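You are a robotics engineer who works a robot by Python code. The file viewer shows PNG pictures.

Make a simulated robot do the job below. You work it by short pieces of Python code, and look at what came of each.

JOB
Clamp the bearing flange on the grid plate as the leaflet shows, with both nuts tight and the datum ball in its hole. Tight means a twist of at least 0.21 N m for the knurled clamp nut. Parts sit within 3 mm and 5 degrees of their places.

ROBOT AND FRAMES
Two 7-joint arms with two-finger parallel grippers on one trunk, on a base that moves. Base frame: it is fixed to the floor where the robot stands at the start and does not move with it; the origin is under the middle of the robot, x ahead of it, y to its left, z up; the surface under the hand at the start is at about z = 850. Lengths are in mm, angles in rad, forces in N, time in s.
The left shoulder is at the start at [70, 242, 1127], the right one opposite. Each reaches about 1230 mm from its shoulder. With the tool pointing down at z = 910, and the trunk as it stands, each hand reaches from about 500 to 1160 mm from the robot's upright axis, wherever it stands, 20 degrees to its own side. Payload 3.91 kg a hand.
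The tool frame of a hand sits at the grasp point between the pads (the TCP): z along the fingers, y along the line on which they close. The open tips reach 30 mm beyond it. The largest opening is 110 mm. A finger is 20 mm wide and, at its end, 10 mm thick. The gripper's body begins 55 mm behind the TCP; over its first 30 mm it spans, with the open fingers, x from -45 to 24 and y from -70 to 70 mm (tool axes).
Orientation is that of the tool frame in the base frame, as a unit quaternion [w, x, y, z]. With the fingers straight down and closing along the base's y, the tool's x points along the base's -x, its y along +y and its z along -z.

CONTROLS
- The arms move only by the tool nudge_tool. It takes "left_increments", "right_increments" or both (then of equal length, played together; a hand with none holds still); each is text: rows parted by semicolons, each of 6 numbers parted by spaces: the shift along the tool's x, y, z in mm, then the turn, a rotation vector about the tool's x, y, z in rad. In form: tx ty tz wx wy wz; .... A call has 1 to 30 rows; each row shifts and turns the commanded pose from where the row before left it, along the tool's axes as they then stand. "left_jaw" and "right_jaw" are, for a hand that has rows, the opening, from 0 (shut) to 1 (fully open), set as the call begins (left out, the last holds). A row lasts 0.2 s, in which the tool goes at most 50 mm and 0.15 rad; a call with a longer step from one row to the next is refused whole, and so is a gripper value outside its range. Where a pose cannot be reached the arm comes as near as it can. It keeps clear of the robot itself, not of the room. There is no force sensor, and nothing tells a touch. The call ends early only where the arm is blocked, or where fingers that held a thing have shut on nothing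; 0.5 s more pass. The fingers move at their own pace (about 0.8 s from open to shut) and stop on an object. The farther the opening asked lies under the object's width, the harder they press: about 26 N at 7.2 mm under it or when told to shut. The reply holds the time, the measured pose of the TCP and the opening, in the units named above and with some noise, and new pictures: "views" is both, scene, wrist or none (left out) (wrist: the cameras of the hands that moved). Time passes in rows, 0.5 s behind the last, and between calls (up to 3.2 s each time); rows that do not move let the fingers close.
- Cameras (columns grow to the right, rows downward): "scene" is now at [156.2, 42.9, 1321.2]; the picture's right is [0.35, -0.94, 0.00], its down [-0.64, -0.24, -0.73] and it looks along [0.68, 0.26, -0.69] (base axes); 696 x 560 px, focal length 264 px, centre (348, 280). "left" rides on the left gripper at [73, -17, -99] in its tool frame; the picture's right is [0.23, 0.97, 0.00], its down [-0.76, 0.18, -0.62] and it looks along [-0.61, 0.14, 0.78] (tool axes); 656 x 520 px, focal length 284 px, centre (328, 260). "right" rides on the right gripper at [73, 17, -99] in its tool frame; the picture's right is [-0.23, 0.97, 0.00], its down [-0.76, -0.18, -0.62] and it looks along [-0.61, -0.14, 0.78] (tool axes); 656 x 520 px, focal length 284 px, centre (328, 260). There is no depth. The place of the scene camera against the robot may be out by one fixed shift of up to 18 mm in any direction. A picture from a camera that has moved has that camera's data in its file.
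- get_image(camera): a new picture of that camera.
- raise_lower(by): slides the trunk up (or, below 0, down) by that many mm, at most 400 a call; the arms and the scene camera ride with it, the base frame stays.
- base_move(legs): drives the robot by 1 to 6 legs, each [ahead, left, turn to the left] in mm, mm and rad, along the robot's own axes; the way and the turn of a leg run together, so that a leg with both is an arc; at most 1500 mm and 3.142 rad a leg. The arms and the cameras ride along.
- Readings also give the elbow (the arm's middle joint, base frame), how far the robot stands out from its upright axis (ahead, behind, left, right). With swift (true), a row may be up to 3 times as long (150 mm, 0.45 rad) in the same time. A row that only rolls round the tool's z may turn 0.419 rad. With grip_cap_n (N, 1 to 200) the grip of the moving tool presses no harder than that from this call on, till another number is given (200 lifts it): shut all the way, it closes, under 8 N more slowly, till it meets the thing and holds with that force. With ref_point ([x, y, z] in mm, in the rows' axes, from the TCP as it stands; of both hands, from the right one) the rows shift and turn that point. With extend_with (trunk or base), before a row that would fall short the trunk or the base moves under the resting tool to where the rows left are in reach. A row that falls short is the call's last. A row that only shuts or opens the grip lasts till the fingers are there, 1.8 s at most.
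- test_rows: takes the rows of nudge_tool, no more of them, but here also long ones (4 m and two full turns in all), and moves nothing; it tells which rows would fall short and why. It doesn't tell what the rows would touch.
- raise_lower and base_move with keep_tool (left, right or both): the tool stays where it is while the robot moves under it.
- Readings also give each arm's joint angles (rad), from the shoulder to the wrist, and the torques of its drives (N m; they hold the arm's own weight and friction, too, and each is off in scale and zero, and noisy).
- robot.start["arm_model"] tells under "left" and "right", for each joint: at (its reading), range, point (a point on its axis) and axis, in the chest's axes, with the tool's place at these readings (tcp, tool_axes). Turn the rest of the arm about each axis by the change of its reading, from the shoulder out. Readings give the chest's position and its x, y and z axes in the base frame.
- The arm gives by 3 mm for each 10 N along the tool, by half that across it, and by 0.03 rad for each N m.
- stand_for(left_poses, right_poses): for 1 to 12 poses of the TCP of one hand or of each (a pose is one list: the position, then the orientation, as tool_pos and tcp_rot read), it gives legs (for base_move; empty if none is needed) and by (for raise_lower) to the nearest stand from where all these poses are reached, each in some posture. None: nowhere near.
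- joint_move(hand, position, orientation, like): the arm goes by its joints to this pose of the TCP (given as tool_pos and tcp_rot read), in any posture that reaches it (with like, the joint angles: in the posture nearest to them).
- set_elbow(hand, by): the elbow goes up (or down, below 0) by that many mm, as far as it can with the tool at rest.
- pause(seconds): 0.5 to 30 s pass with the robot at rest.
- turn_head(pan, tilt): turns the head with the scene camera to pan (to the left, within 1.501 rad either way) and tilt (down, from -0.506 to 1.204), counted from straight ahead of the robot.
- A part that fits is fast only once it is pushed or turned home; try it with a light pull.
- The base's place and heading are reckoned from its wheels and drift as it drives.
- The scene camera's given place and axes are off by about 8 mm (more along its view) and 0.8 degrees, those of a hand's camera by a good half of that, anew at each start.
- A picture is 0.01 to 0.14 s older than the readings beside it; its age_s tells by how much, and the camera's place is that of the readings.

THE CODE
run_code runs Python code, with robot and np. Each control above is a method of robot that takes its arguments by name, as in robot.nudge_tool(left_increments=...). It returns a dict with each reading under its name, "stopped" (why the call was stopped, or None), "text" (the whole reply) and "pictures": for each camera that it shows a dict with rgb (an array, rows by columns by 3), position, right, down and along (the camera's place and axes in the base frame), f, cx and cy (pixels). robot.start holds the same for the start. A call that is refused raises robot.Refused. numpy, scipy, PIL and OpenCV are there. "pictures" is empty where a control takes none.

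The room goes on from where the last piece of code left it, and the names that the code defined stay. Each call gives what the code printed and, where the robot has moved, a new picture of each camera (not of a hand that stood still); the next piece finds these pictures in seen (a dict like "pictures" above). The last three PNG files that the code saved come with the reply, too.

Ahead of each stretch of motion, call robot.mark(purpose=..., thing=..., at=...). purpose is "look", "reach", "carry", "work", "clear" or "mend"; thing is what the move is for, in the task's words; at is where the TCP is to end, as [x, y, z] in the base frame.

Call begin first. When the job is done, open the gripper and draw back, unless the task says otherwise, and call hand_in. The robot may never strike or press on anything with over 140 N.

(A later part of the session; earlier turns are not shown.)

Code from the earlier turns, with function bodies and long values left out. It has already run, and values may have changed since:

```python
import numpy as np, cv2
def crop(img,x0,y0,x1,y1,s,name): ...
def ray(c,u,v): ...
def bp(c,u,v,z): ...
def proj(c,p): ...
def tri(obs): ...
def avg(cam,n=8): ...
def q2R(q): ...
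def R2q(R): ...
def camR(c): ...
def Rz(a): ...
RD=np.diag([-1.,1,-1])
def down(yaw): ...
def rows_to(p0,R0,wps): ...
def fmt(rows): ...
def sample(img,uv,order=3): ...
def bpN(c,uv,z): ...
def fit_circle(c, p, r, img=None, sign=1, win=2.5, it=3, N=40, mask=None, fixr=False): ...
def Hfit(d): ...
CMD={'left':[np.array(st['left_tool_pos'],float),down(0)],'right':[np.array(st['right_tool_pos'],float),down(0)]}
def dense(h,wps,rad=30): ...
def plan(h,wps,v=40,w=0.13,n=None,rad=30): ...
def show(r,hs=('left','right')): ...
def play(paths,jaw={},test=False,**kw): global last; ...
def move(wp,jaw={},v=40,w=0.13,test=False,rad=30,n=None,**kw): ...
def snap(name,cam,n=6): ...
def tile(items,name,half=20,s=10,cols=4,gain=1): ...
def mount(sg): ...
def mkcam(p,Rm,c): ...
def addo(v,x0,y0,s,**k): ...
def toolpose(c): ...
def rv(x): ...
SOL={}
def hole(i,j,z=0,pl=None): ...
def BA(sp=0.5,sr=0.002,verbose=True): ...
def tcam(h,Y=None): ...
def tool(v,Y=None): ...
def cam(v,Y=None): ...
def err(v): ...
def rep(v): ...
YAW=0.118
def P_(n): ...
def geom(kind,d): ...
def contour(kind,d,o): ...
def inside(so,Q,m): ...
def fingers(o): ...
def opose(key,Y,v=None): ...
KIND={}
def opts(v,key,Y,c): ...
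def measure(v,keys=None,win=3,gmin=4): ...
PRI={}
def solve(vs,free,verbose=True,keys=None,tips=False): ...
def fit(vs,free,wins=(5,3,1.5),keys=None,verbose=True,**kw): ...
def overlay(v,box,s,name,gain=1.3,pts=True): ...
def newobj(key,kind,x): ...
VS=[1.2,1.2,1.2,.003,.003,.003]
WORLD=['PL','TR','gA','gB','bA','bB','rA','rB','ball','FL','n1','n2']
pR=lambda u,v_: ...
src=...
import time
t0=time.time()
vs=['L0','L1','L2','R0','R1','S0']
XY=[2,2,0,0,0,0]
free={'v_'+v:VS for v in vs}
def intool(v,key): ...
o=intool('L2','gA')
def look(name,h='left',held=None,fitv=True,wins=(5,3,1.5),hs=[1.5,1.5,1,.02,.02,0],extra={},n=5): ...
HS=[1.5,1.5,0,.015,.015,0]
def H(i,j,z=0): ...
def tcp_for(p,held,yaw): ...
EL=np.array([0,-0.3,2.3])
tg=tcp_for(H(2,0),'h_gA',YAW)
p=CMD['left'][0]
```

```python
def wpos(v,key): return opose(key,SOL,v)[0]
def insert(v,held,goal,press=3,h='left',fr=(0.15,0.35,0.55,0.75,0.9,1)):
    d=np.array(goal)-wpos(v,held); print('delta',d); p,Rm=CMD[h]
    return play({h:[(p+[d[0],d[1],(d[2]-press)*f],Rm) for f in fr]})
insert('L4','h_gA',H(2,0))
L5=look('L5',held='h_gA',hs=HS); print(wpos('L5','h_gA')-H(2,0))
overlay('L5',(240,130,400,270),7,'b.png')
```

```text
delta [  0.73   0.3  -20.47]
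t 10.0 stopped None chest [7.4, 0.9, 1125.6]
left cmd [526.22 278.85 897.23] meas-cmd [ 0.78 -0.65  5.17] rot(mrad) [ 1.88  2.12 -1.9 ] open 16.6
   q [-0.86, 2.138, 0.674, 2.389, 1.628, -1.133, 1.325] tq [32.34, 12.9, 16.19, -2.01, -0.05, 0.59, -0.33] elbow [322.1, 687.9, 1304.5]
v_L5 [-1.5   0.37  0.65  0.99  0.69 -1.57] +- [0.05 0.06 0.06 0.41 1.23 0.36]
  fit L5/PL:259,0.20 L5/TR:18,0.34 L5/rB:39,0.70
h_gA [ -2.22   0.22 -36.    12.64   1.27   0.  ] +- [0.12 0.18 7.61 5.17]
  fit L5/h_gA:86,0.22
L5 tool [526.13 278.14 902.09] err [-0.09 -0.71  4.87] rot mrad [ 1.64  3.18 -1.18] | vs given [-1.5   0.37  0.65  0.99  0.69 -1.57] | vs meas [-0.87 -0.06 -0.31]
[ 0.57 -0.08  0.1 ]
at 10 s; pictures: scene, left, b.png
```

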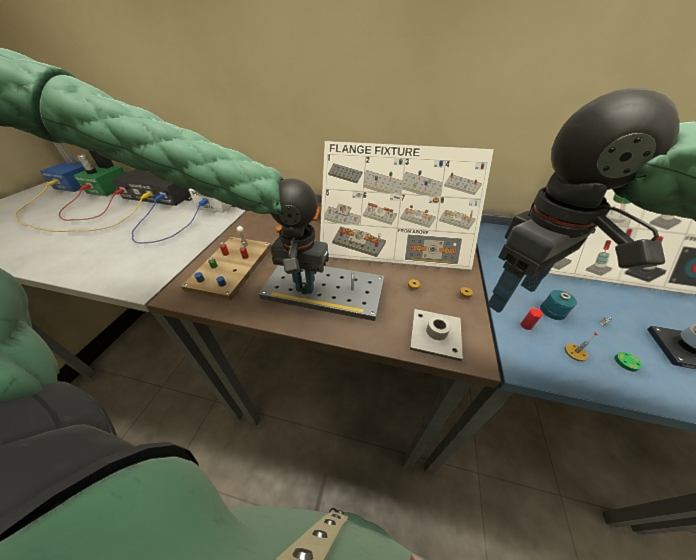

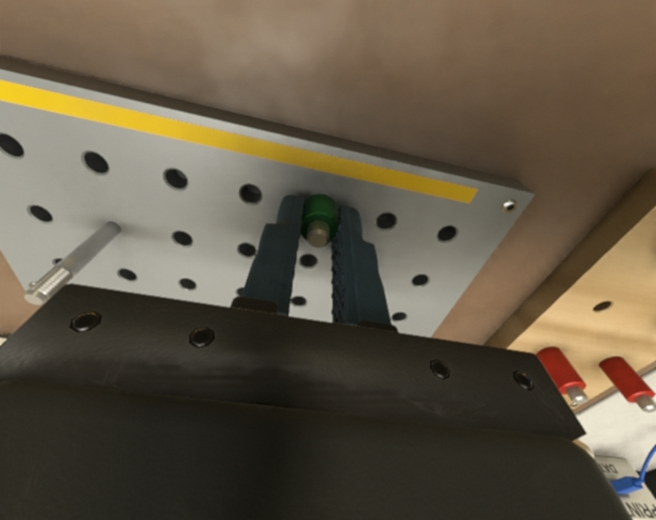

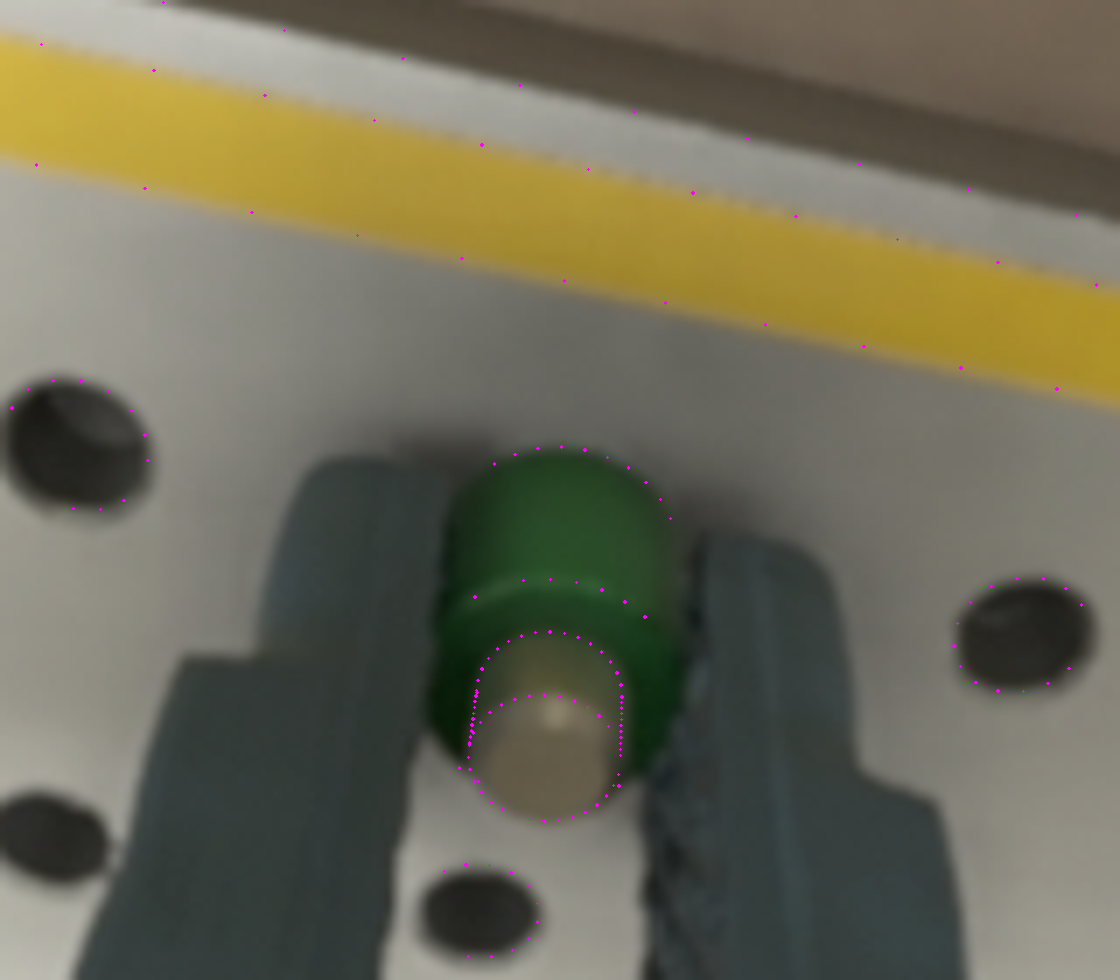

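```python
robot.mark(purpose='work',thing='first green locating pin (light pull)',at=[526,278,904])
p,Rm=CMD['left']
play({'left':[(p+[0,0,3],Rm),(p+[0,0,4.8],Rm)]})
L6=look('L6',held='h_gA',hs=HS); print(wpos('L6','h_gA')-H(2,0))
```

```text
t 10.6 stopped None chest [9.3, 1.1, 1126.0]
left cmd [526.22 278.85 902.03] meas-cmd [ 0.38 -0.45  0.87] rot(mrad) [ 1.88  2.12 -1.9 ] open 16.6
   q [-0.855, 2.138, 0.674, 2.393, 1.63, -1.134, 1.326] tq [38.02, 12.57, 20.87, -0.99, 0.19, 0.36, -0.32] elbow [322.3, 683.9, 1306.5]
v_L6 [-1.58  1.01  1.42  0.94  1.09 -0.01] +- [0.05 0.06 0.06 0.39 1.23 0.36]
  fit L6/PL:263,0.21 L6/TR:17,0.30 L6/rB:43,0.66
h_gA [ -2.21   0.22 -36.    10.79   0.75   0.  ] +- [0.12 0.19 7.91 5.34]
  fit L6/h_gA:87,0.34
L6 tool [525.87 277.98 902.77] err [-0.35 -0.87  0.75] rot mrad [ 2.74  3.86 -1.3 ] | vs given [-1.58  1.01  1.42  0.94  1.09 -0.01] | vs meas [-0.73 -0.42 -0.13]
[ 0.29 -0.21  0.78]
at 11 s; pictures: scene
```

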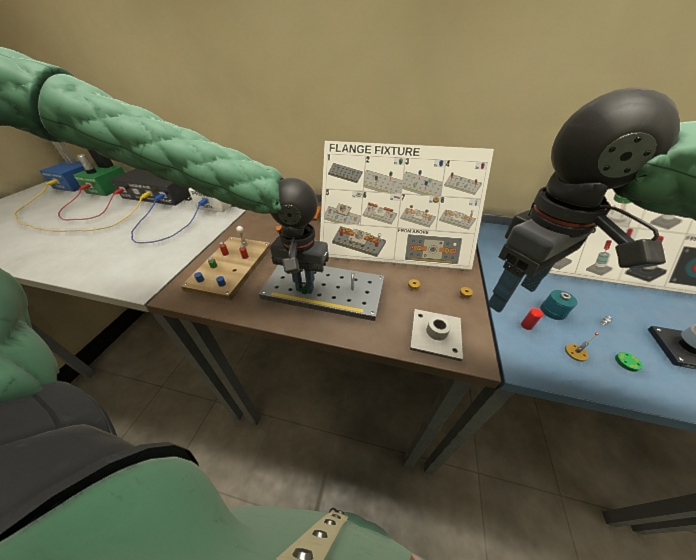

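```python
p,Rm=CMD['left']
play({'left':[(p+[0,0,2.5],Rm)]})
L7=look('L7',held='h_gA',hs=HS); print(wpos('L7','h_gA')-H(2,0))
```

```text
t 11.1 stopped None chest [9.3, 1.2, 1126.1]
left cmd [526.22 278.85 904.53] meas-cmd [ 1.48 -0.65  1.57] rot(mrad) [ 2.    0.12 -1.9 ] open 16.6
   q [-0.85, 2.136, 0.675, 2.395, 1.634, -1.138, 1.326] tq [37.7, 13.16, 19.93, -1.01, 0.25, 0.47, -0.29] elbow [323.9, 683.8, 1305.8]
v_L7 [-1.   -0.36 -0.66 -1.29  0.57 -0.34] +- [0.04 0.06 0.05 0.37 1.06 0.33]
  fit L7/PL:291,0.18 L7/TR:19,0.37 L7/rA:2,0.22 L7/rB:46,0.82
h_gA [ -2.28   0.12 -36.     5.65   2.06   0.  ] +- [0.13 0.23 9.45 5.79]
  fit L7/h_gA:87,0.32
L7 tool [525.67 277.87 906.04] err [-0.55 -0.98  1.51] rot mrad [ 3.73  0.94 -0.97] | vs given [-1.   -0.36 -0.66 -1.29  0.57 -0.34] | vs meas [-2.03 -0.33 -0.06]
[ 0.14 -0.39  4.04]
at 11 s; pictures: scene, left
```

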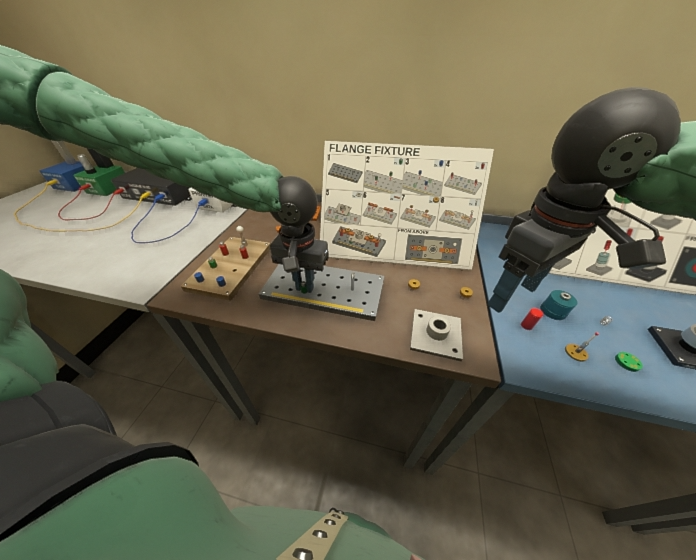

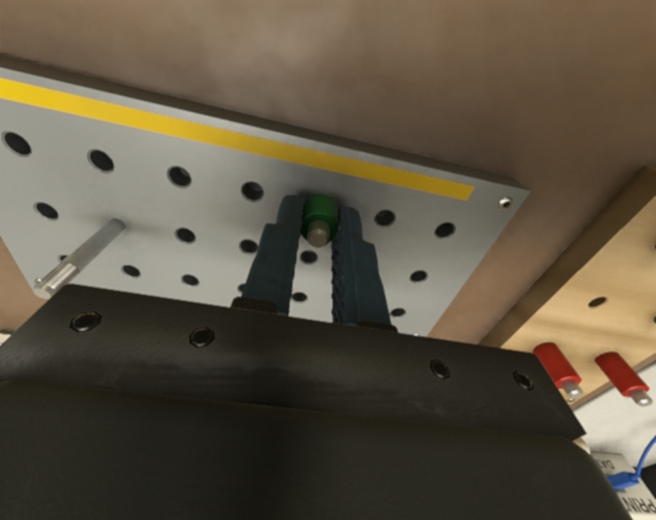

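```python
robot.mark(purpose='work',thing='first green locating pin (press home)',at=[526,278,902])
p,Rm=CMD['left']; p=p+[-0.2,0.2,0]
play({'left':[(p+[0,0,z],Rm) for z in(5,8,4,0,-4,-7,-10,-12.5)]})
L8=look('L8',held='h_gA',hs=HS); print(wpos('L8','h_gA')-H(2,0))
overlay('L8',(240,130,400,270),7,'b.png')
```

```text
t 12.9 stopped None chest [7.6, 1.1, 1126.1]
left cmd [526.02 279.05 892.03] meas-cmd [ 0.98 -1.05  9.57] rot(mrad) [ 3.88  2.23 -3.9 ] open 16.6
   q [-0.855, 2.143, 0.667, 2.391, 1.627, -1.127, 1.326] tq [23.24, 12.93, 10.46, 0.33, 0.39, 1.48, -0.36] elbow [323.4, 684.6, 1309.7]
v_L8 [-2.06 -0.11 -0.8   0.91 -0.18  0.17] +- [0.05 0.06 0.06 0.39 1.21 0.38]
  fit L8/PL:256,0.20 L8/TR:18,0.37 L8/rB:44,0.66
h_gA [ -2.17   0.16 -36.     2.59   2.85   0.  ] +- [0.11 0.18 7.55 5.15]
  fit L8/h_gA:87,0.42
L8 tool [525.64 278.08 901.99] err [-0.38 -0.97  9.96] rot mrad [ 3.37  2.24 -1.67] | vs given [-2.06 -0.11 -0.8   0.91 -0.18  0.17] | vs meas [-1.36  0.08  0.39]
[ 0.16 -0.13 -0.01]
at 13 s; pictures: scene, left, b.png
```

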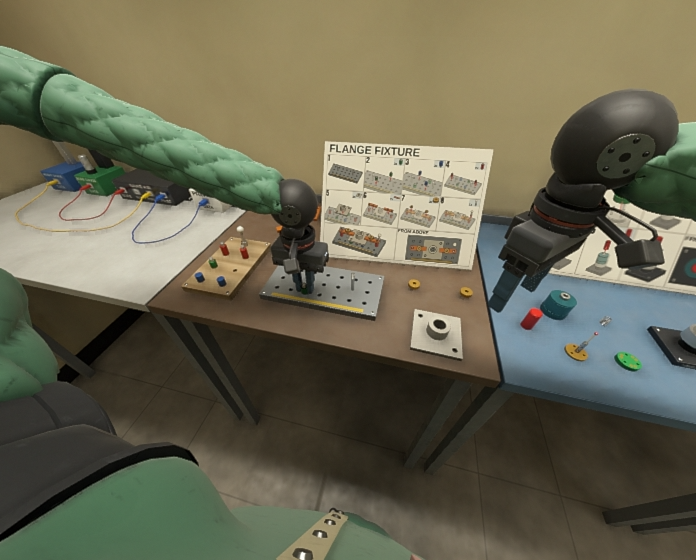

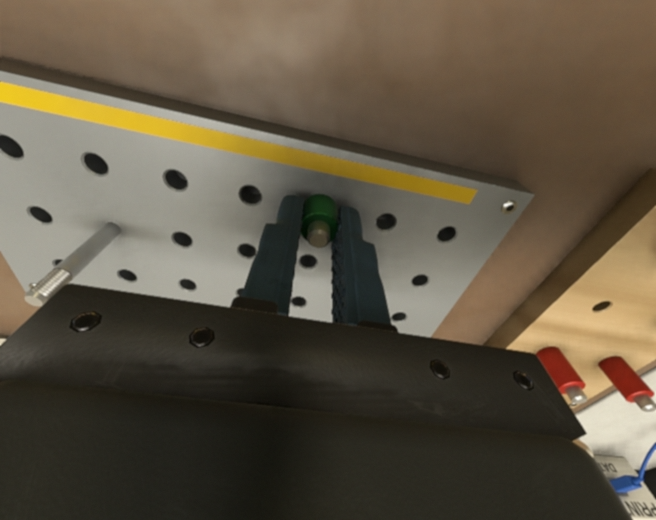

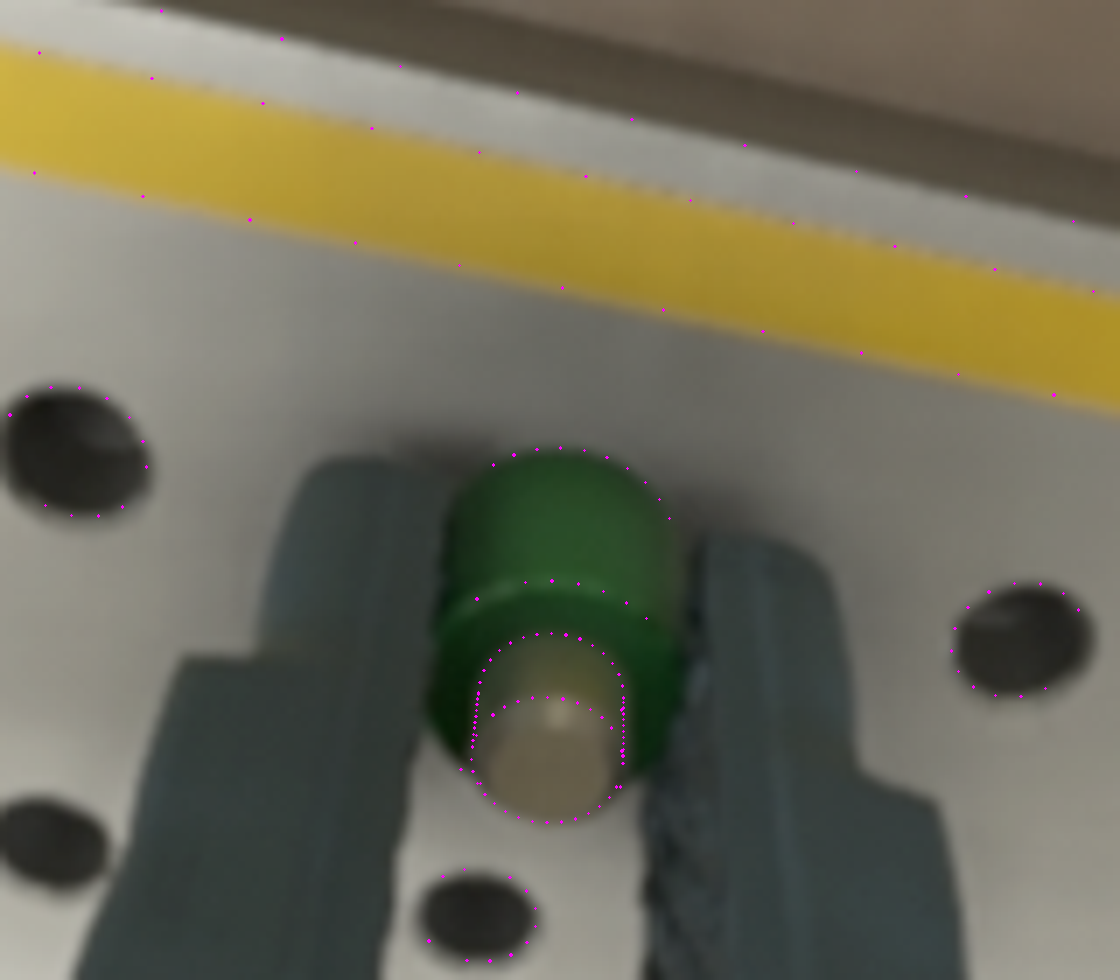

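```python
robot.mark(purpose='work',thing='first green locating pin (light pull)',at=[526,278,904])
p,Rm=CMD['left']
play({'left':[(p+[0,0,z],Rm) for z in(6,10.7)]})
L9=look('L9',held='h_gA',hs=HS); print(wpos('L9','h_gA')-H(2,0))
```

```text
t 13.8 stopped None chest [10.0, 2.4, 1127.2]
left cmd [526.02 279.05 902.73] meas-cmd [ 0.58 -0.05  1.37] rot(mrad) [ 5.99  0.35 -1.9 ] open 16.6
   q [-0.846, 2.143, 0.665, 2.395, 1.632, -1.129, 1.328] tq [38.3, 12.92, 20.31, -0.84, 0.38, 0.4, -0.33] elbow [321.1, 684.5, 1310.4]
v_L9 [-2.2  -0.07  0.39 -0.92  1.05  0.07] +- [0.04 0.06 0.06 0.37 1.11 0.34]
  fit L9/PL:270,0.21 L9/TR:19,0.25 L9/rB:45,0.53
h_gA [ -2.18   0.14 -36.    -0.8    2.91   0.  ] +- [0.12 0.2  8.69 5.57]
  fit L9/h_gA:91,0.43
L9 tool [525.71 277.98 903.85] err [-0.32 -1.07  1.12] rot mrad [ 4.68  2.23 -1.04] | vs given [-2.2  -0.07  0.39 -0.92  1.05  0.07] | vs meas [-0.89 -1.02 -0.25]
[ 0.23 -0.21  1.85]
at 14 s; pictures: scene
```

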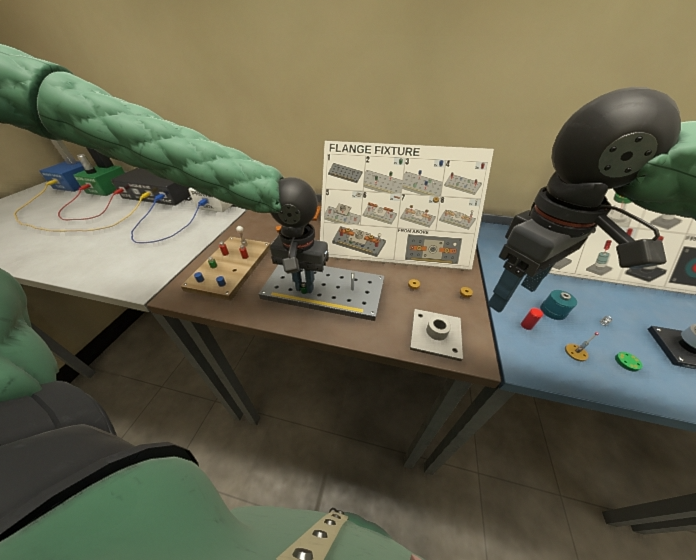

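```python
robot.mark(purpose='carry',thing='first green locating pin',at=[526,278,902])
p,Rm=CMD['left']
play({'left':[(p+[0,0,-3.2],Rm)]})
def placed(key,kind,pos,yaw=0):
    k=key+'_p'; newobj(k,kind,[*pos,0,0,yaw]); WORLD.append(k)
placed('gA','green',H(2,0))
def release_and_go(h,wps,jaw,hold=2,v=32,rad=22,**kw):
    return play({h:[tuple(CMD[h])]*hold+plan(h,wps,v=v,rad=rad)},jaw={h:jaw},**kw)
EL=np.array([0,-0.7,2.2])
tg=SOL['gB'][:3]+[0,0,35]
robot.mark(purpose='reach',thing='second green locating pin',at=tg.tolist())
p=CMD['left'][0]
release_and_go('left',[(p+[0,0,52],None),(tg-EL+[0,0,52],None),(tg-EL,None)],32)
L10=look('L10',extra={'gB':[.5,.5,0,0,0,0]}); print(intool('L10','gB'))
```

```text
t 14.3 stopped None chest [10.0, 2.4, 1127.4]
left cmd [526.02 279.05 899.53] meas-cmd [ 0.28 -0.25  3.17] rot(mrad) [ 3.99  0.24 -1.9 ] open 16.6
   q [-0.85, 2.143, 0.663, 2.395, 1.628, -1.126, 1.328] tq [35.5, 12.35, 19.64, -1.4, 0.41, 0.65, -0.25] elbow [324.4, 684.6, 1308.1]
t 18.6 stopped None chest [8.3, 3.0, 1125.4]
left cmd [523.29 544.93 898.8 ] meas-cmd [-1.99 -1.43  0.4 ] rot(mrad) [ 0.   0.  -1.9] open 31.5
   q [-0.574, 1.471, 0.56, 2.204, 1.487, -1.602, 0.696] tq [19.13, 23.88, 24.05, 1.29, 0.05, -0.18, -0.16] elbow [76.8, 782.5, 1080.9]
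v_L10 [-0.59  0.49 -0.77  0.03 -3.95  0.66] +- [0.04 0.05 0.09 0.99 1.01 0.5 ]
gB [523.07 544.29 866.     0.     0.     0.  ] +- [0.08 0.06]
  fit L10/PL:6,0.10 L10/TR:36,0.09 L10/gB:123,0.25 L10/bA:57,0.21 L10/bB:59,0.48 L10/rA:11,0.11 L10/rB:25,0.23
L10 tool [521.69 543.23 899.91] err [-1.6  -1.7   1.11] rot mrad [-0.92 -2.71  0.11] | vs given [-0.59  0.49 -0.77  0.03 -3.95  0.66] | vs meas [ 0.39 -0.27  0.71]
[  1.41   0.92 -33.92]
at 19 s; pictures: scene, left
```

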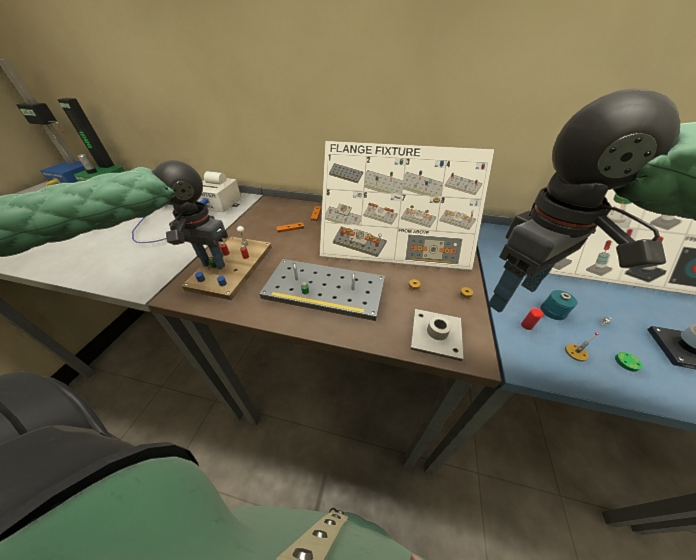

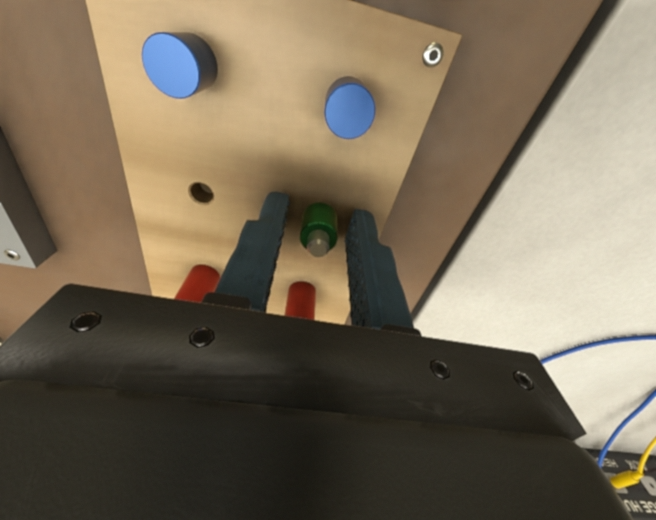

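```python
def grip(v,key,h='left',n=3):
    o=intool(v,key); p,Rm=CMD[h]
    r=play({h:[(p+Rm@[0,o[1],0],Rm)]*n},jaw={h:0})
    newobj('h_'+key,KIND[key],[o[0],0.15,o[2],0,0,0]); WORLD.remove(key); return r
def carry(key,goal,yaw,lift=75,hover=19,h='left',E=None,v=32):
    E=EL if E is None else E
    tg=tcp_for(goal,'h_'+key,yaw); p,Rm=CMD[h]; top=p[2]+lift; q=tg-E
    return move({h:[(p+[0,0,lift*0.45],None),(p+[0,0,lift],None),([q[0],q[1],top],down(yaw)),(q+[0,0,hover],None)]},v=v,rad=22)
r=grip('L10','gB'); assert 15<r['left_opening']<19
EL=np.array([0,-0.6,1.8])
robot.mark(purpose='carry',thing='second green locating pin',at=tcp_for(H(4,2),'h_gB',YAW).tolist())
carry('gB',H(4,2),YAW)
L11=look('L11',held='h_gB',hs=HS); print(wpos('L11','h_gB')-H(4,2))
overlay('L11',(240,130,400,270),7,'b.png')
```

```text
t 19.5 stopped None chest [8.4, 3.0, 1125.4]
left cmd [523.18 545.85 898.8 ] meas-cmd [ 1.02 -0.65  1.3 ] rot(mrad) [-2.12  1.88 -1.9 ] open 16.6
   q [-0.574, 1.471, 0.56, 2.201, 1.489, -1.602, 0.693] tq [20.16, 24.46, 23.76, 0.47, -0.11, -0.12, -0.24] elbow [76.8, 782.5, 1080.9]
t 23.9 stopped None chest [9.4, 0.9, 1126.4]
left cmd [601.87 215.57 917.12] meas-cmd [ 3.23 -1.57  1.28] rot(mrad) [-0.12  2.   -1.9 ] open 16.6
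   q [-0.911, 2.344, 0.757, 2.231, 1.758, -1.068, 1.318] tq [46.79, 8.76, 20.27, -3.39, -0.11, -0.12, -0.34] elbow [399.5, 609.2, 1345.9]
v_L11 [-0.88 -0.07  0.96  1.86  0.85  2.16] +- [0.05 0.04 0.05 0.36 0.75 0.28]
  fit L11/PL:312,0.21 L11/TR:20,0.14 L11/ball:3,0.85 L11/n1:16,0.68 L11/gA_p:123,0.40
h_gB [  1.27   0.15 -33.92  -5.52   2.81   0.  ] +- [0.14 0.12 5.26 5.83]
  fit L11/h_gB:93,0.35
L11 tool [602.6  213.79 918.6 ] err [ 0.73 -1.78  1.48] rot mrad [0.1  1.08 1.48] | vs given [-0.88 -0.07  0.96  1.86  0.85  2.16] | vs meas [-2.5  -0.21  0.2 ]
[ 0.56 -1.2  18.68]
at 24 s; pictures: scene, left, b.png
```

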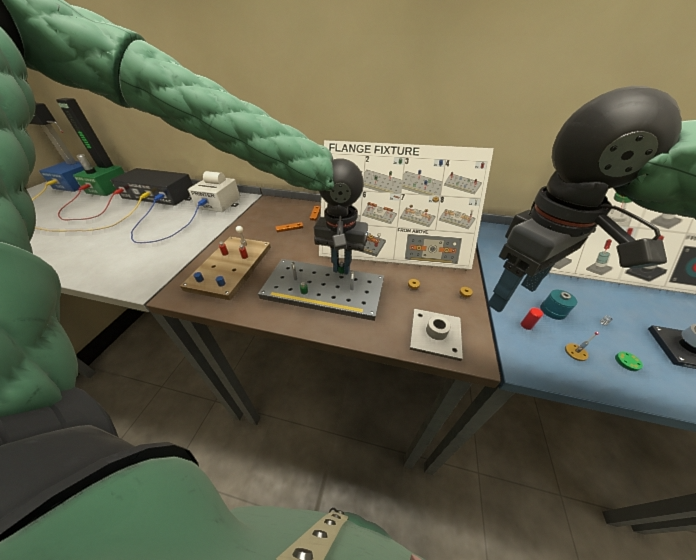

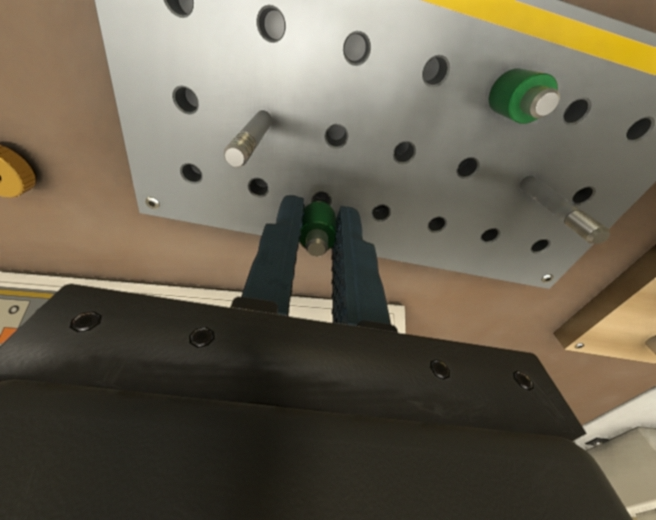

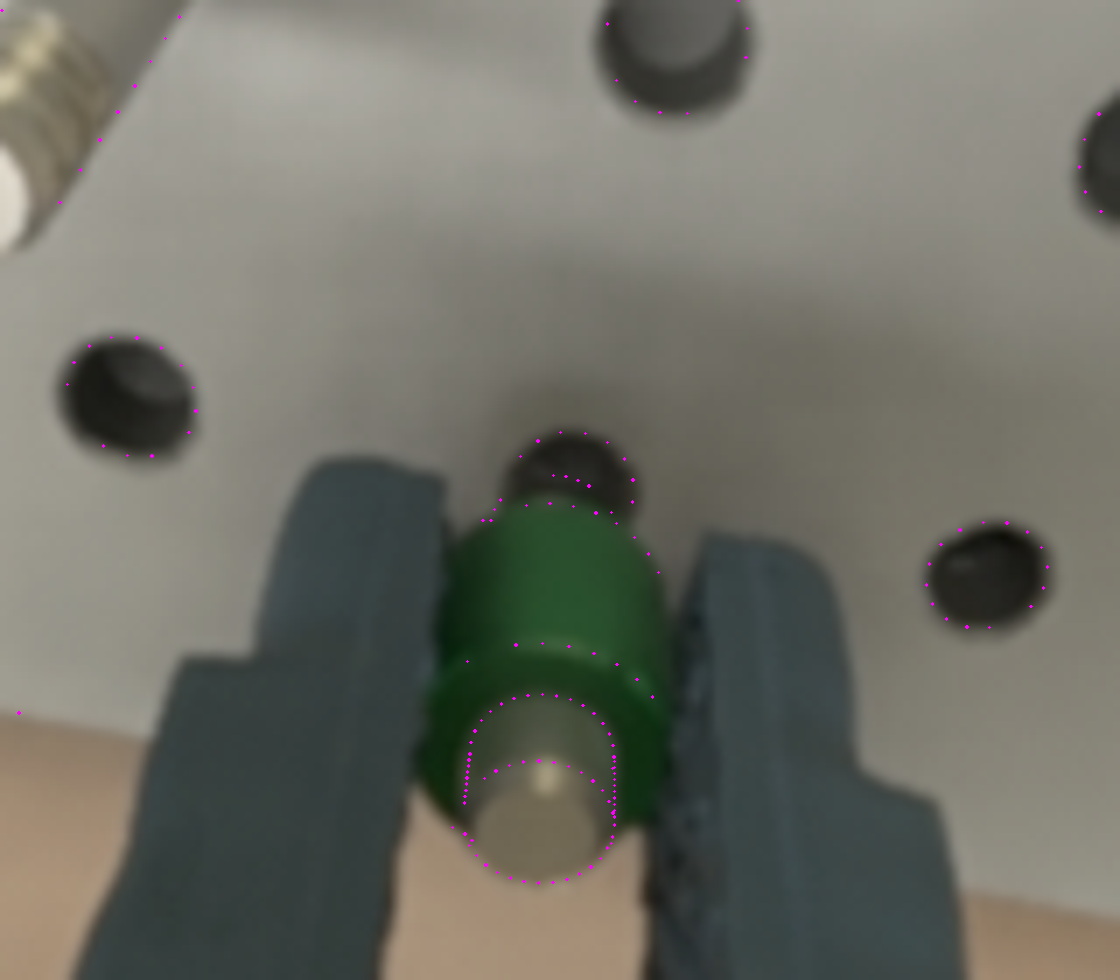

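```python
SOL['d_green'][4:]=[4.8,8.5];SOL['d_red'][4:]=[4.8,8.5];SOL['d_blue'][2:]=[4.8,8.5];SOL['d_ball'][5:]=[4.8,8.5]
insert('L11','h_gB',H(4,2),press=2.5)
L12=look('L12',held='h_gB',hs=HS); print(wpos('L12','h_gB')-H(4,2))
```

```text
delta [ -0.56   1.2  -18.68]
t 25.4 stopped None chest [9.9, 0.5, 1126.4]
left cmd [601.31 216.77 895.94] meas-cmd [ 1.69 -0.97  4.46] rot(mrad) [-1.76 -4.11  0.1 ] open 16.6
   q [-0.932, 2.347, 0.738, 2.234, 1.719, -1.038, 1.335] tq [41.83, 8.18, 14.64, -0.05, 0.96, -1.83, -0.36] elbow [405.2, 610.9, 1342.0]
v_L12 [-1.23  0.55  0.12 -0.47 -0.19  0.65] +- [0.03 0.03 0.04 0.36 0.7  0.29]
  fit L12/PL:280,0.19 L12/TR:10,0.21 L12/n1:9,0.68 L12/gA_p:115,0.47
h_gB [  1.27   0.21 -33.92  -5.42   0.61   0.  ] +- [0.13 0.21 8.81 5.66]
  fit L12/h_gB:83,0.30
L12 tool [601.77 215.41 900.  ] err [ 0.46 -1.36  4.06] rot mrad [-2.77 -6.35  0.8 ] | vs given [-1.23  0.55  0.12 -0.47 -0.19  0.65] | vs meas [-1.23 -0.39 -0.4 ]
[-0.03  0.38  0.09]
at 25 s; pictures: scene, left
```

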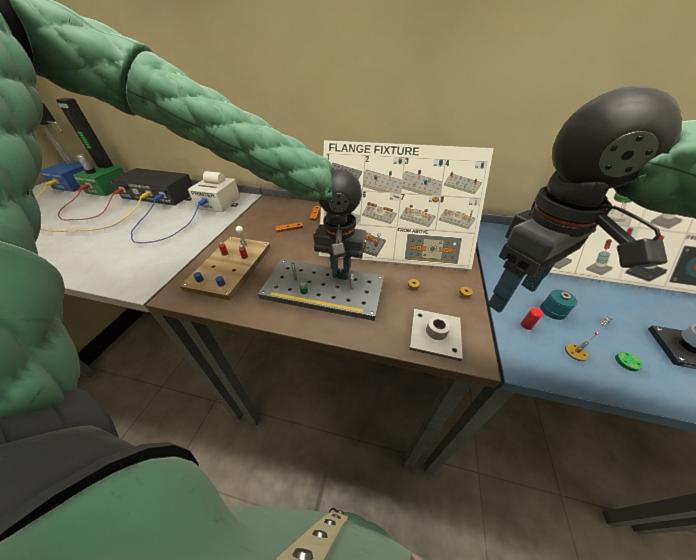

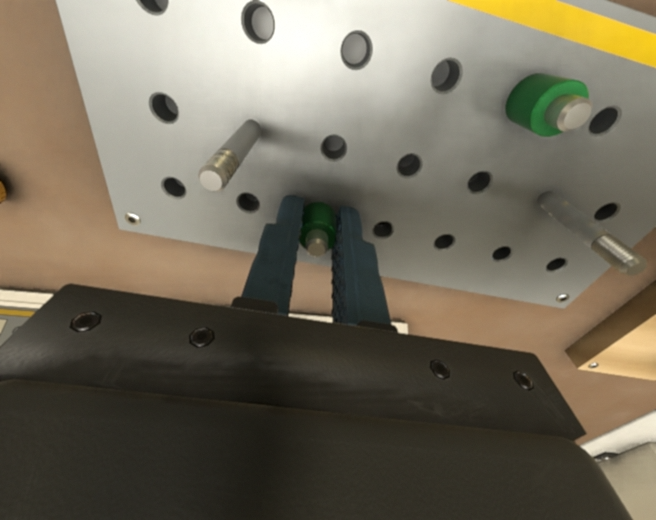

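```python
placed('gB','green',H(4,2))
def release_and_go(h,wps,jaw,hold=2,v=34,rad=22,unload=2.5,**kw):
    p,Rm=CMD[h]; CMD[h]=[p+[0,0,unload],Rm]; path=[(p+[0,0,unload*0.8],Rm)]+[tuple(CMD[h])]*(hold-1)+plan(h,wps,v=v,rad=rad); CMD[h]=[p,Rm]
    return play({h:path},jaw={h:jaw},**kw)
ET=np.array([-0.6,-1.2,1.7])
def next_pin(key,thing,yaw=YAW,dz=35,top=968,jaw=32,test=False):
    tg=SOL[key][:3]+[0,0,dz]
    if not test: robot.mark(purpose='reach',thing=thing,at=tg.tolist())
    p=CMD['left'][0]; q=tg-ET
    return release_and_go('left',[([p[0],p[1],top],None),([q[0],q[1],top],down(yaw)),(q,None)],jaw,test=test)
next_pin('bA','first blue rest pad',test=True)
next_pin('bA','first blue rest pad')
L13=look('L13'); print(intool('L13','bA'))
```

```text
17 rows every row is in reach
t 29.4 stopped None chest [6.7, 2.7, 1124.7]
left cmd [476.31 479.32 899.3 ] meas-cmd [-1.11  1.58  2.1 ] rot(mrad) [ 0.   0.  -1.9] open 31.6
   q [-0.548, 1.443, 0.534, 2.365, 1.475, -1.634, 0.841] tq [17.63, 23.23, 22.01, 0.88, -0.03, -0.17, -0.23] elbow [72.6, 781.9, 1064.0]
v_L13 [ 0.07  0.34  0.58 -0.97  0.54 -1.48] +- [0.06 0.07 0.07 0.85 1.78 0.55]
  fit L13/PL:44,0.10 L13/TR:36,0.11 L13/bA:67,0.29 L13/bB:67,0.10
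L13 tool [474.37 480.75 900.77] err [-1.94  1.42  1.47] rot mrad [-1.13  0.66 -2.28] | vs given [ 0.07  0.34  0.58 -0.97  0.54 -1.48] | vs meas [-0.83 -0.15 -0.63]
[  1.06  -2.72 -34.77]
at 29 s; pictures: scene, left
```

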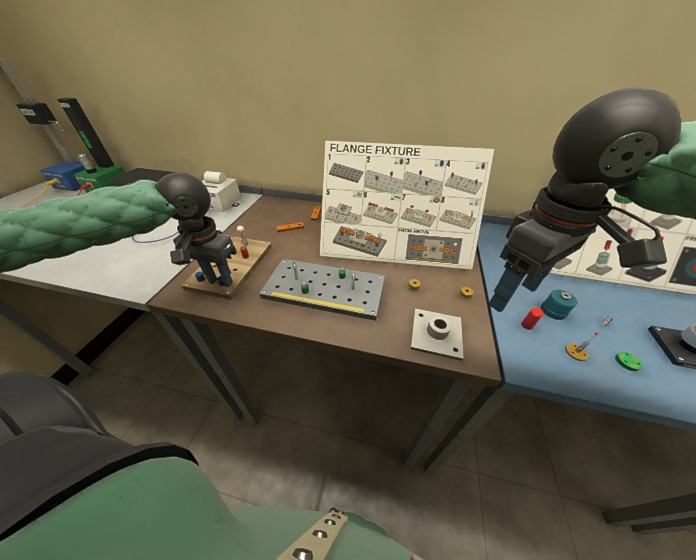

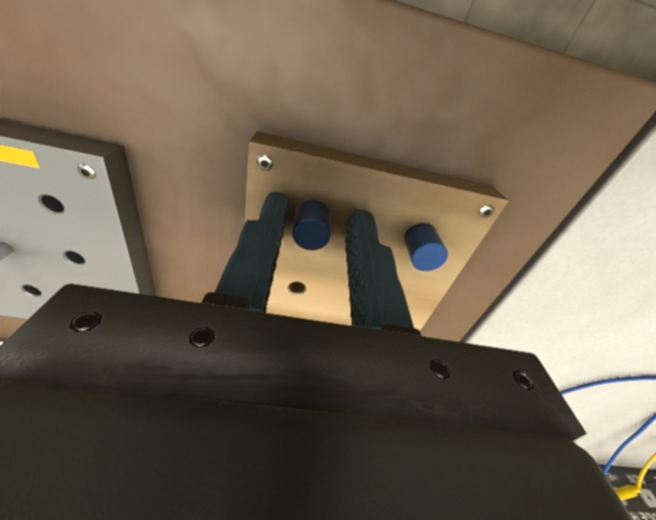

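```python
r=grip('L13','bA'); assert 15<r['left_opening']<19
EL=np.array([0.4,-1.2,1.6])
robot.mark(purpose='carry',thing='first blue rest pad',at=tcp_for(H(2,2),'h_bA',YAW).tolist())
carry('bA',H(2,2),YAW,hover=17)
L14=look('L14',held='h_bA',hs=HS); print(wpos('L14','h_bA')-H(2,2))
overlay('L14',(240,130,400,270),7,'b.png')
```

```text
t 30.0 stopped None chest [6.9, 2.6, 1124.7]
left cmd [476.63 476.62 899.3 ] meas-cmd [-2.13  1.08  0.3 ] rot(mrad) [ 0.   0.  -1.9] open 16.5
   q [-0.548, 1.452, 0.527, 2.367, 1.478, -1.623, 0.85] tq [17.63, 22.56, 22.05, 0.39, 0.0, -0.26, -0.37] elbow [73.2, 779.9, 1070.6]
t 33.0 stopped None chest [10.1, 0.7, 1126.5]
left cmd [593.28 287.71 916.17] meas-cmd [ 1.02 -0.21  1.43] rot(mrad) [-2.   -0.12 -1.9 ] open 16.5
   q [-0.848, 2.196, 0.672, 2.25, 1.723, -1.112, 1.201] tq [42.3, 11.72, 20.58, -3.19, 0.02, -0.14, -0.32] elbow [341.2, 668.3, 1326.2]
v_L14 [-0.18  0.2  -0.71 -1.75 -1.4  -3.06] +- [0.04 0.03 0.04 0.29 0.76 0.17]
  fit L14/PL:249,0.29 L14/TR:24,1.11 L14/rA:110,0.38 L14/ball:57,0.20 L14/gA_p:69,0.51 L14/gB_p:128,0.35
h_bA [  0.85  -0.35 -34.77  -5.73  34.01   0.  ] +- [ 0.11  0.16 10.    8.32]
  fit L14/h_bA:31,0.33
L14 tool [592.6  287.87 916.65] err [-0.68  0.16  0.48] rot mrad [-3.88 -0.24 -2.98] | vs given [-0.18  0.2  -0.71 -1.75 -1.4  -3.06] | vs meas [-1.7   0.37 -0.95]
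[-1.22  0.7  15.88]
at 33 s; pictures: scene, left, b.png
```

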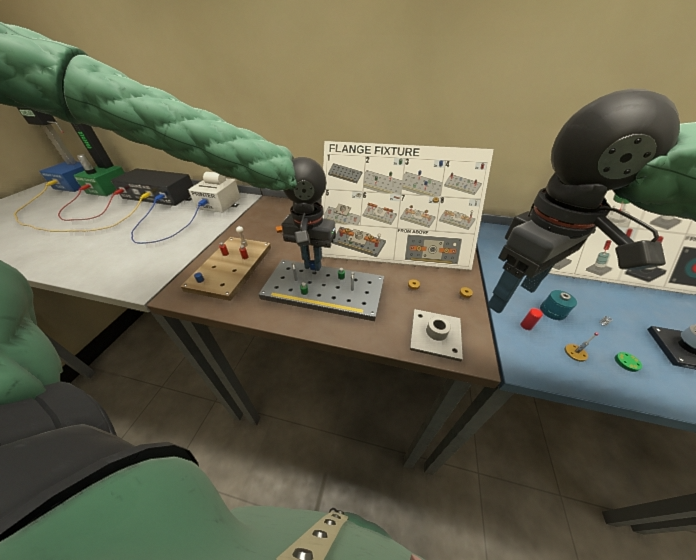

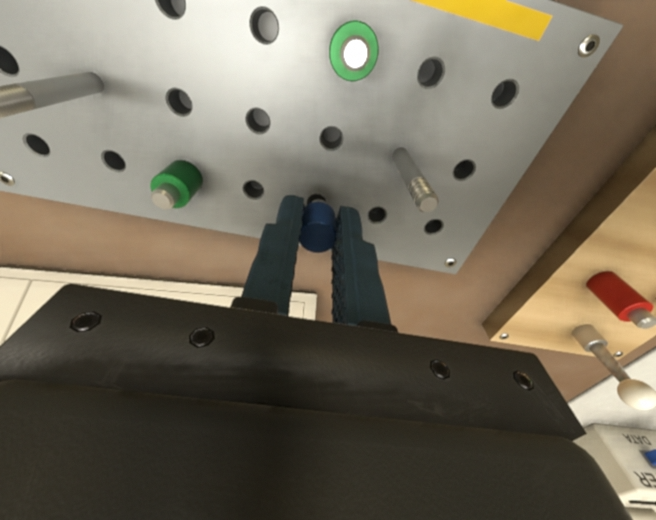

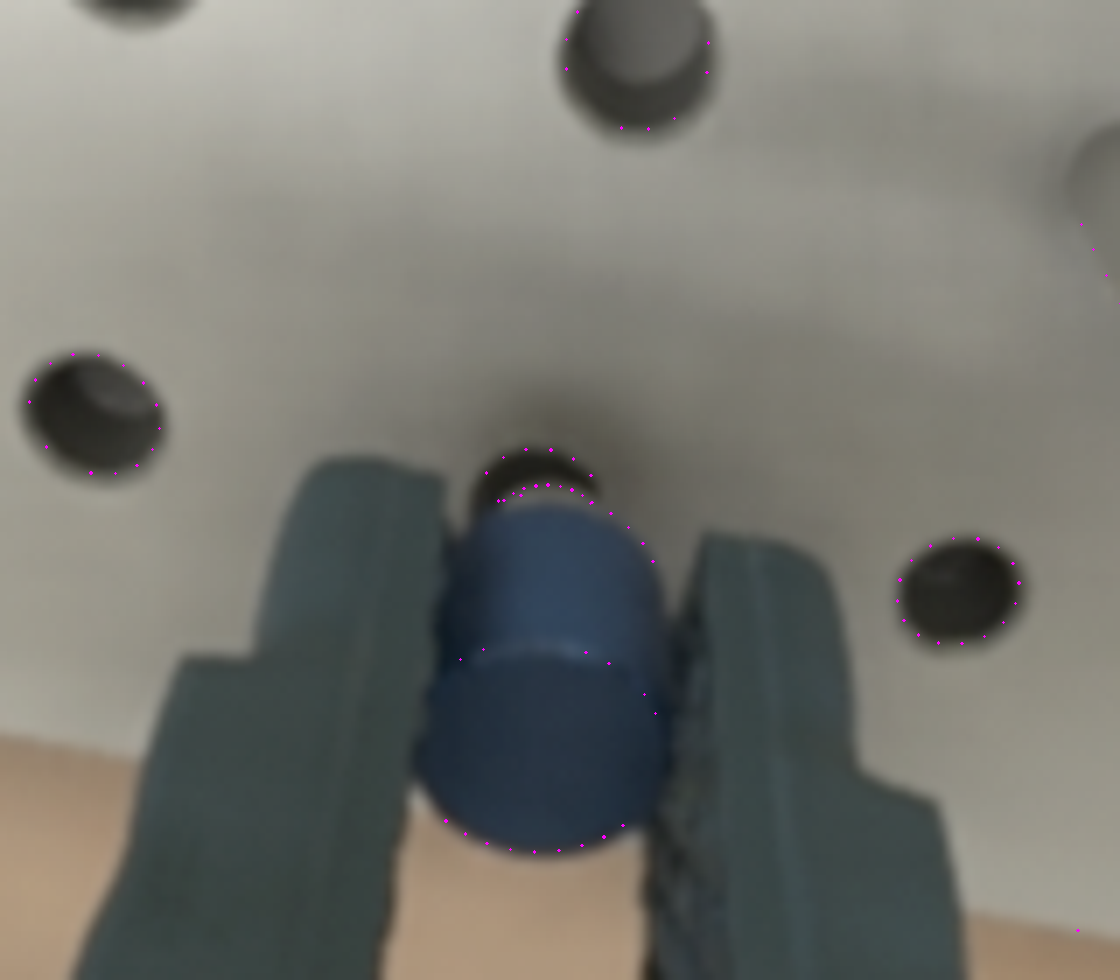

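```python
PRI['d_blue']=SOL['d_blue'].copy()
fit(['L14'],{'h_bA':[1.5,.3,0,.005,.01,0],'d_blue':[0,0,0,3]},keys=['h_bA'],wins=(3,1.5))
Ls=SOL['d_blue'][3]; SOL['d_green'][5]=SOL['d_red'][5]=SOL['d_ball'][6]=Ls
insert('L14','h_bA',H(2,2),press=2.5,fr=(0.15,0.38,0.62,0.85,1))
HS=[1.5,.3,0,.005,.015,0]
L15=look('L15',held='h_bA',hs=HS); print(wpos('L15','h_bA')-H(2,2))
```

```text
h_bA [  1.68   0.15 -34.77  -1.54   4.17   0.  ] +- [0.11 0.12 4.56 8.14]
d_blue [ 8.71 19.59  4.8  11.08] +- [0.42]
  fit L14/h_bA:36,0.11
delta [  0.45  -1.3  -15.88]
t 34.3 stopped None chest [10.4, 0.7, 1126.4]
left cmd [593.73 286.41 897.79] meas-cmd [0.87 0.89 2.41] rot(mrad) [-1.76 -4.11 -1.9 ] open 16.5
   q [-0.873, 2.206, 0.66, 2.248, 1.691, -1.084, 1.216] tq [40.79, 11.75, 19.27, -1.8, 0.23, -0.32, -0.26] elbow [346.4, 664.4, 1324.7]
v_L15 [-1.58 -0.98 -0.01 -1.63 -1.63 -1.21] +- [0.03 0.03 0.04 0.32 0.72 0.2 ]
  fit L15/PL:219,0.28 L15/TR:17,0.84 L15/rA:43,0.26 L15/ball:41,0.24 L15/gA_p:59,0.70 L15/gB_p:129,0.36
h_bA [  1.78   0.25 -34.77  -0.14  -1.95   0.  ] +- [ 0.23  0.18  4.85 13.44]
  fit L15/h_bA:17,0.22
L15 tool [593.39 286.86 899.94] err [-0.33  0.45  2.14] rot mrad [-2.64 -4.01 -3.17] | vs given [-1.58 -0.98 -0.01 -1.63 -1.63 -1.21] | vs meas [-1.21 -0.44 -0.26]
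[ 0.56  0.43 -0.83]
at 34 s; pictures: scene, left
```

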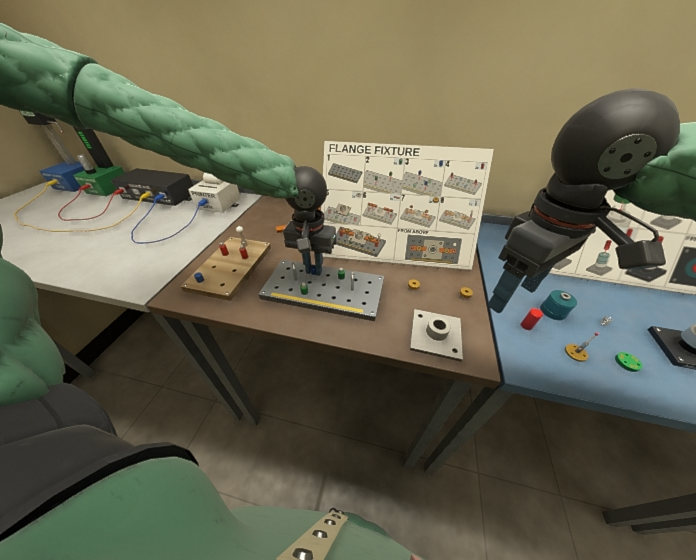

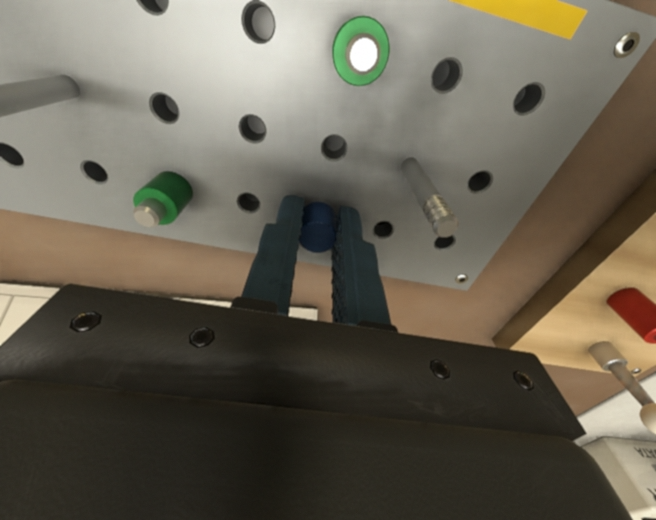

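```python
placed('bA','blue',H(2,2))
ET=np.array([-1.5,-0.3,1.4])
next_pin('bB','second blue rest pad')
L16=look('L16'); print(intool('L16','bB'))
```

```text
t 38.3 stopped None chest [7.7, 2.5, 1125.3]
left cmd [470.1  538.02 899.6 ] meas-cmd [ 0.3   0.38 -0.2 ] rot(mrad) [ 0.24 -3.99 -3.9 ] open 31.7
   q [-0.508, 1.278, 0.595, 2.306, 1.419, -1.784, 0.679] tq [14.17, 24.02, 21.82, 1.38, 0.0, -0.14, -0.34] elbow [31.0, 764.0, 990.5]
v_L16 [ 0.54  1.25  1.35 -1.86 -0.94 -0.31] +- [0.12 0.08 0.18 1.59 2.25 1.23]
  fit L16/PL:6,0.10 L16/TR:38,0.00 L16/bB:66,0.31
L16 tool [469.32 538.36 900.74] err [-0.78  0.33  1.14] rot mrad [-3.33 -1.41 -2.04] | vs given [ 0.54  1.25  1.35 -1.86 -0.94 -0.31] | vs meas [-1.08 -0.04  1.34]
[ -0.83  -0.42 -34.74]
at 38 s; pictures: scene, left
```

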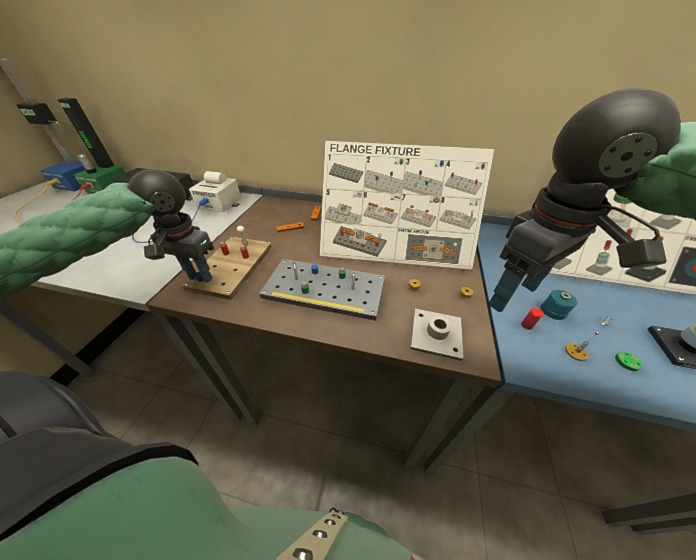

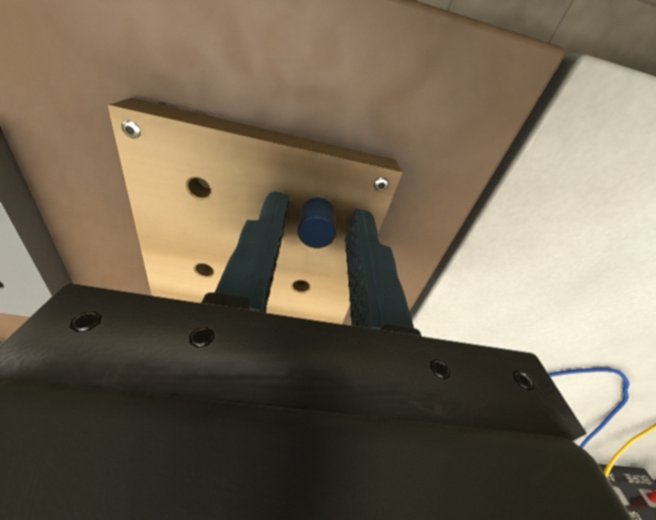

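```python
r=grip('L16','bB'); assert 15<r['left_opening']<19
EL=np.array([0,-0.7,1.3])
robot.mark(purpose='carry',thing='second blue rest pad',at=tcp_for(H(4,0),'h_bB',YAW).tolist())
carry('bB',H(4,0),YAW,lift=58,hover=18)
L17=look('L17',held='h_bB',hs=HS); print(wpos('L17','h_bB')-H(4,0))
overlay('L17',(240,130,400,270),7,'b.png')
```

```text
t 39.3 stopped None chest [7.7, 2.5, 1125.3]
left cmd [470.14 537.6  899.6 ] meas-cmd [-0.54  0.6   1.2 ] rot(mrad) [-1.76 -4.11 -3.9 ] open 16.6
   q [-0.508, 1.278, 0.595, 2.307, 1.421, -1.784, 0.681] tq [13.46, 24.21, 21.8, 1.37, -0.04, -0.19, -0.31] elbow [31.0, 764.0, 990.5]
t 42.9 stopped None chest [9.2, 1.5, 1126.4]
left cmd [532.6  207.4  917.44] meas-cmd [ 1.1  -0.8   2.76] rot(mrad) [-3.99 -0.24 -1.9 ] open 16.6
   q [-0.855, 2.334, 0.716, 2.382, 1.707, -1.035, 1.447] tq [42.41, 9.7, 18.57, -3.58, -0.12, -0.17, -0.33] elbow [380.8, 616.7, 1361.9]
v_L17 [-1.5   0.07 -0.34 -0.81  0.41 -0.7 ] +- [0.05 0.05 0.06 0.3  1.   0.28]
  fit L17/PL:303,0.21 L17/TR:13,0.92 L17/rA:80,0.47 L17/n1:17,0.45 L17/gA_p:127,0.23 L17/gB_p:32,0.30 L17/bA_p:17,0.21 L17/rB:6,0.51
h_bB [ -0.24   0.13 -34.74   0.37  -5.09   0.  ] +- [0.09 0.11 4.63 7.51]
  fit L17/h_bB:33,0.27
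L17 tool [532.18 205.64 919.72] err [-0.42 -1.76  2.27] rot mrad [-4.06 -0.12 -1.96] | vs given [-1.5   0.07 -0.34 -0.81  0.41 -0.7 ] | vs meas [-1.52 -0.96 -0.48]
[ 0.17 -1.15 18.97]
at 43 s; pictures: scene, left, b.png
```

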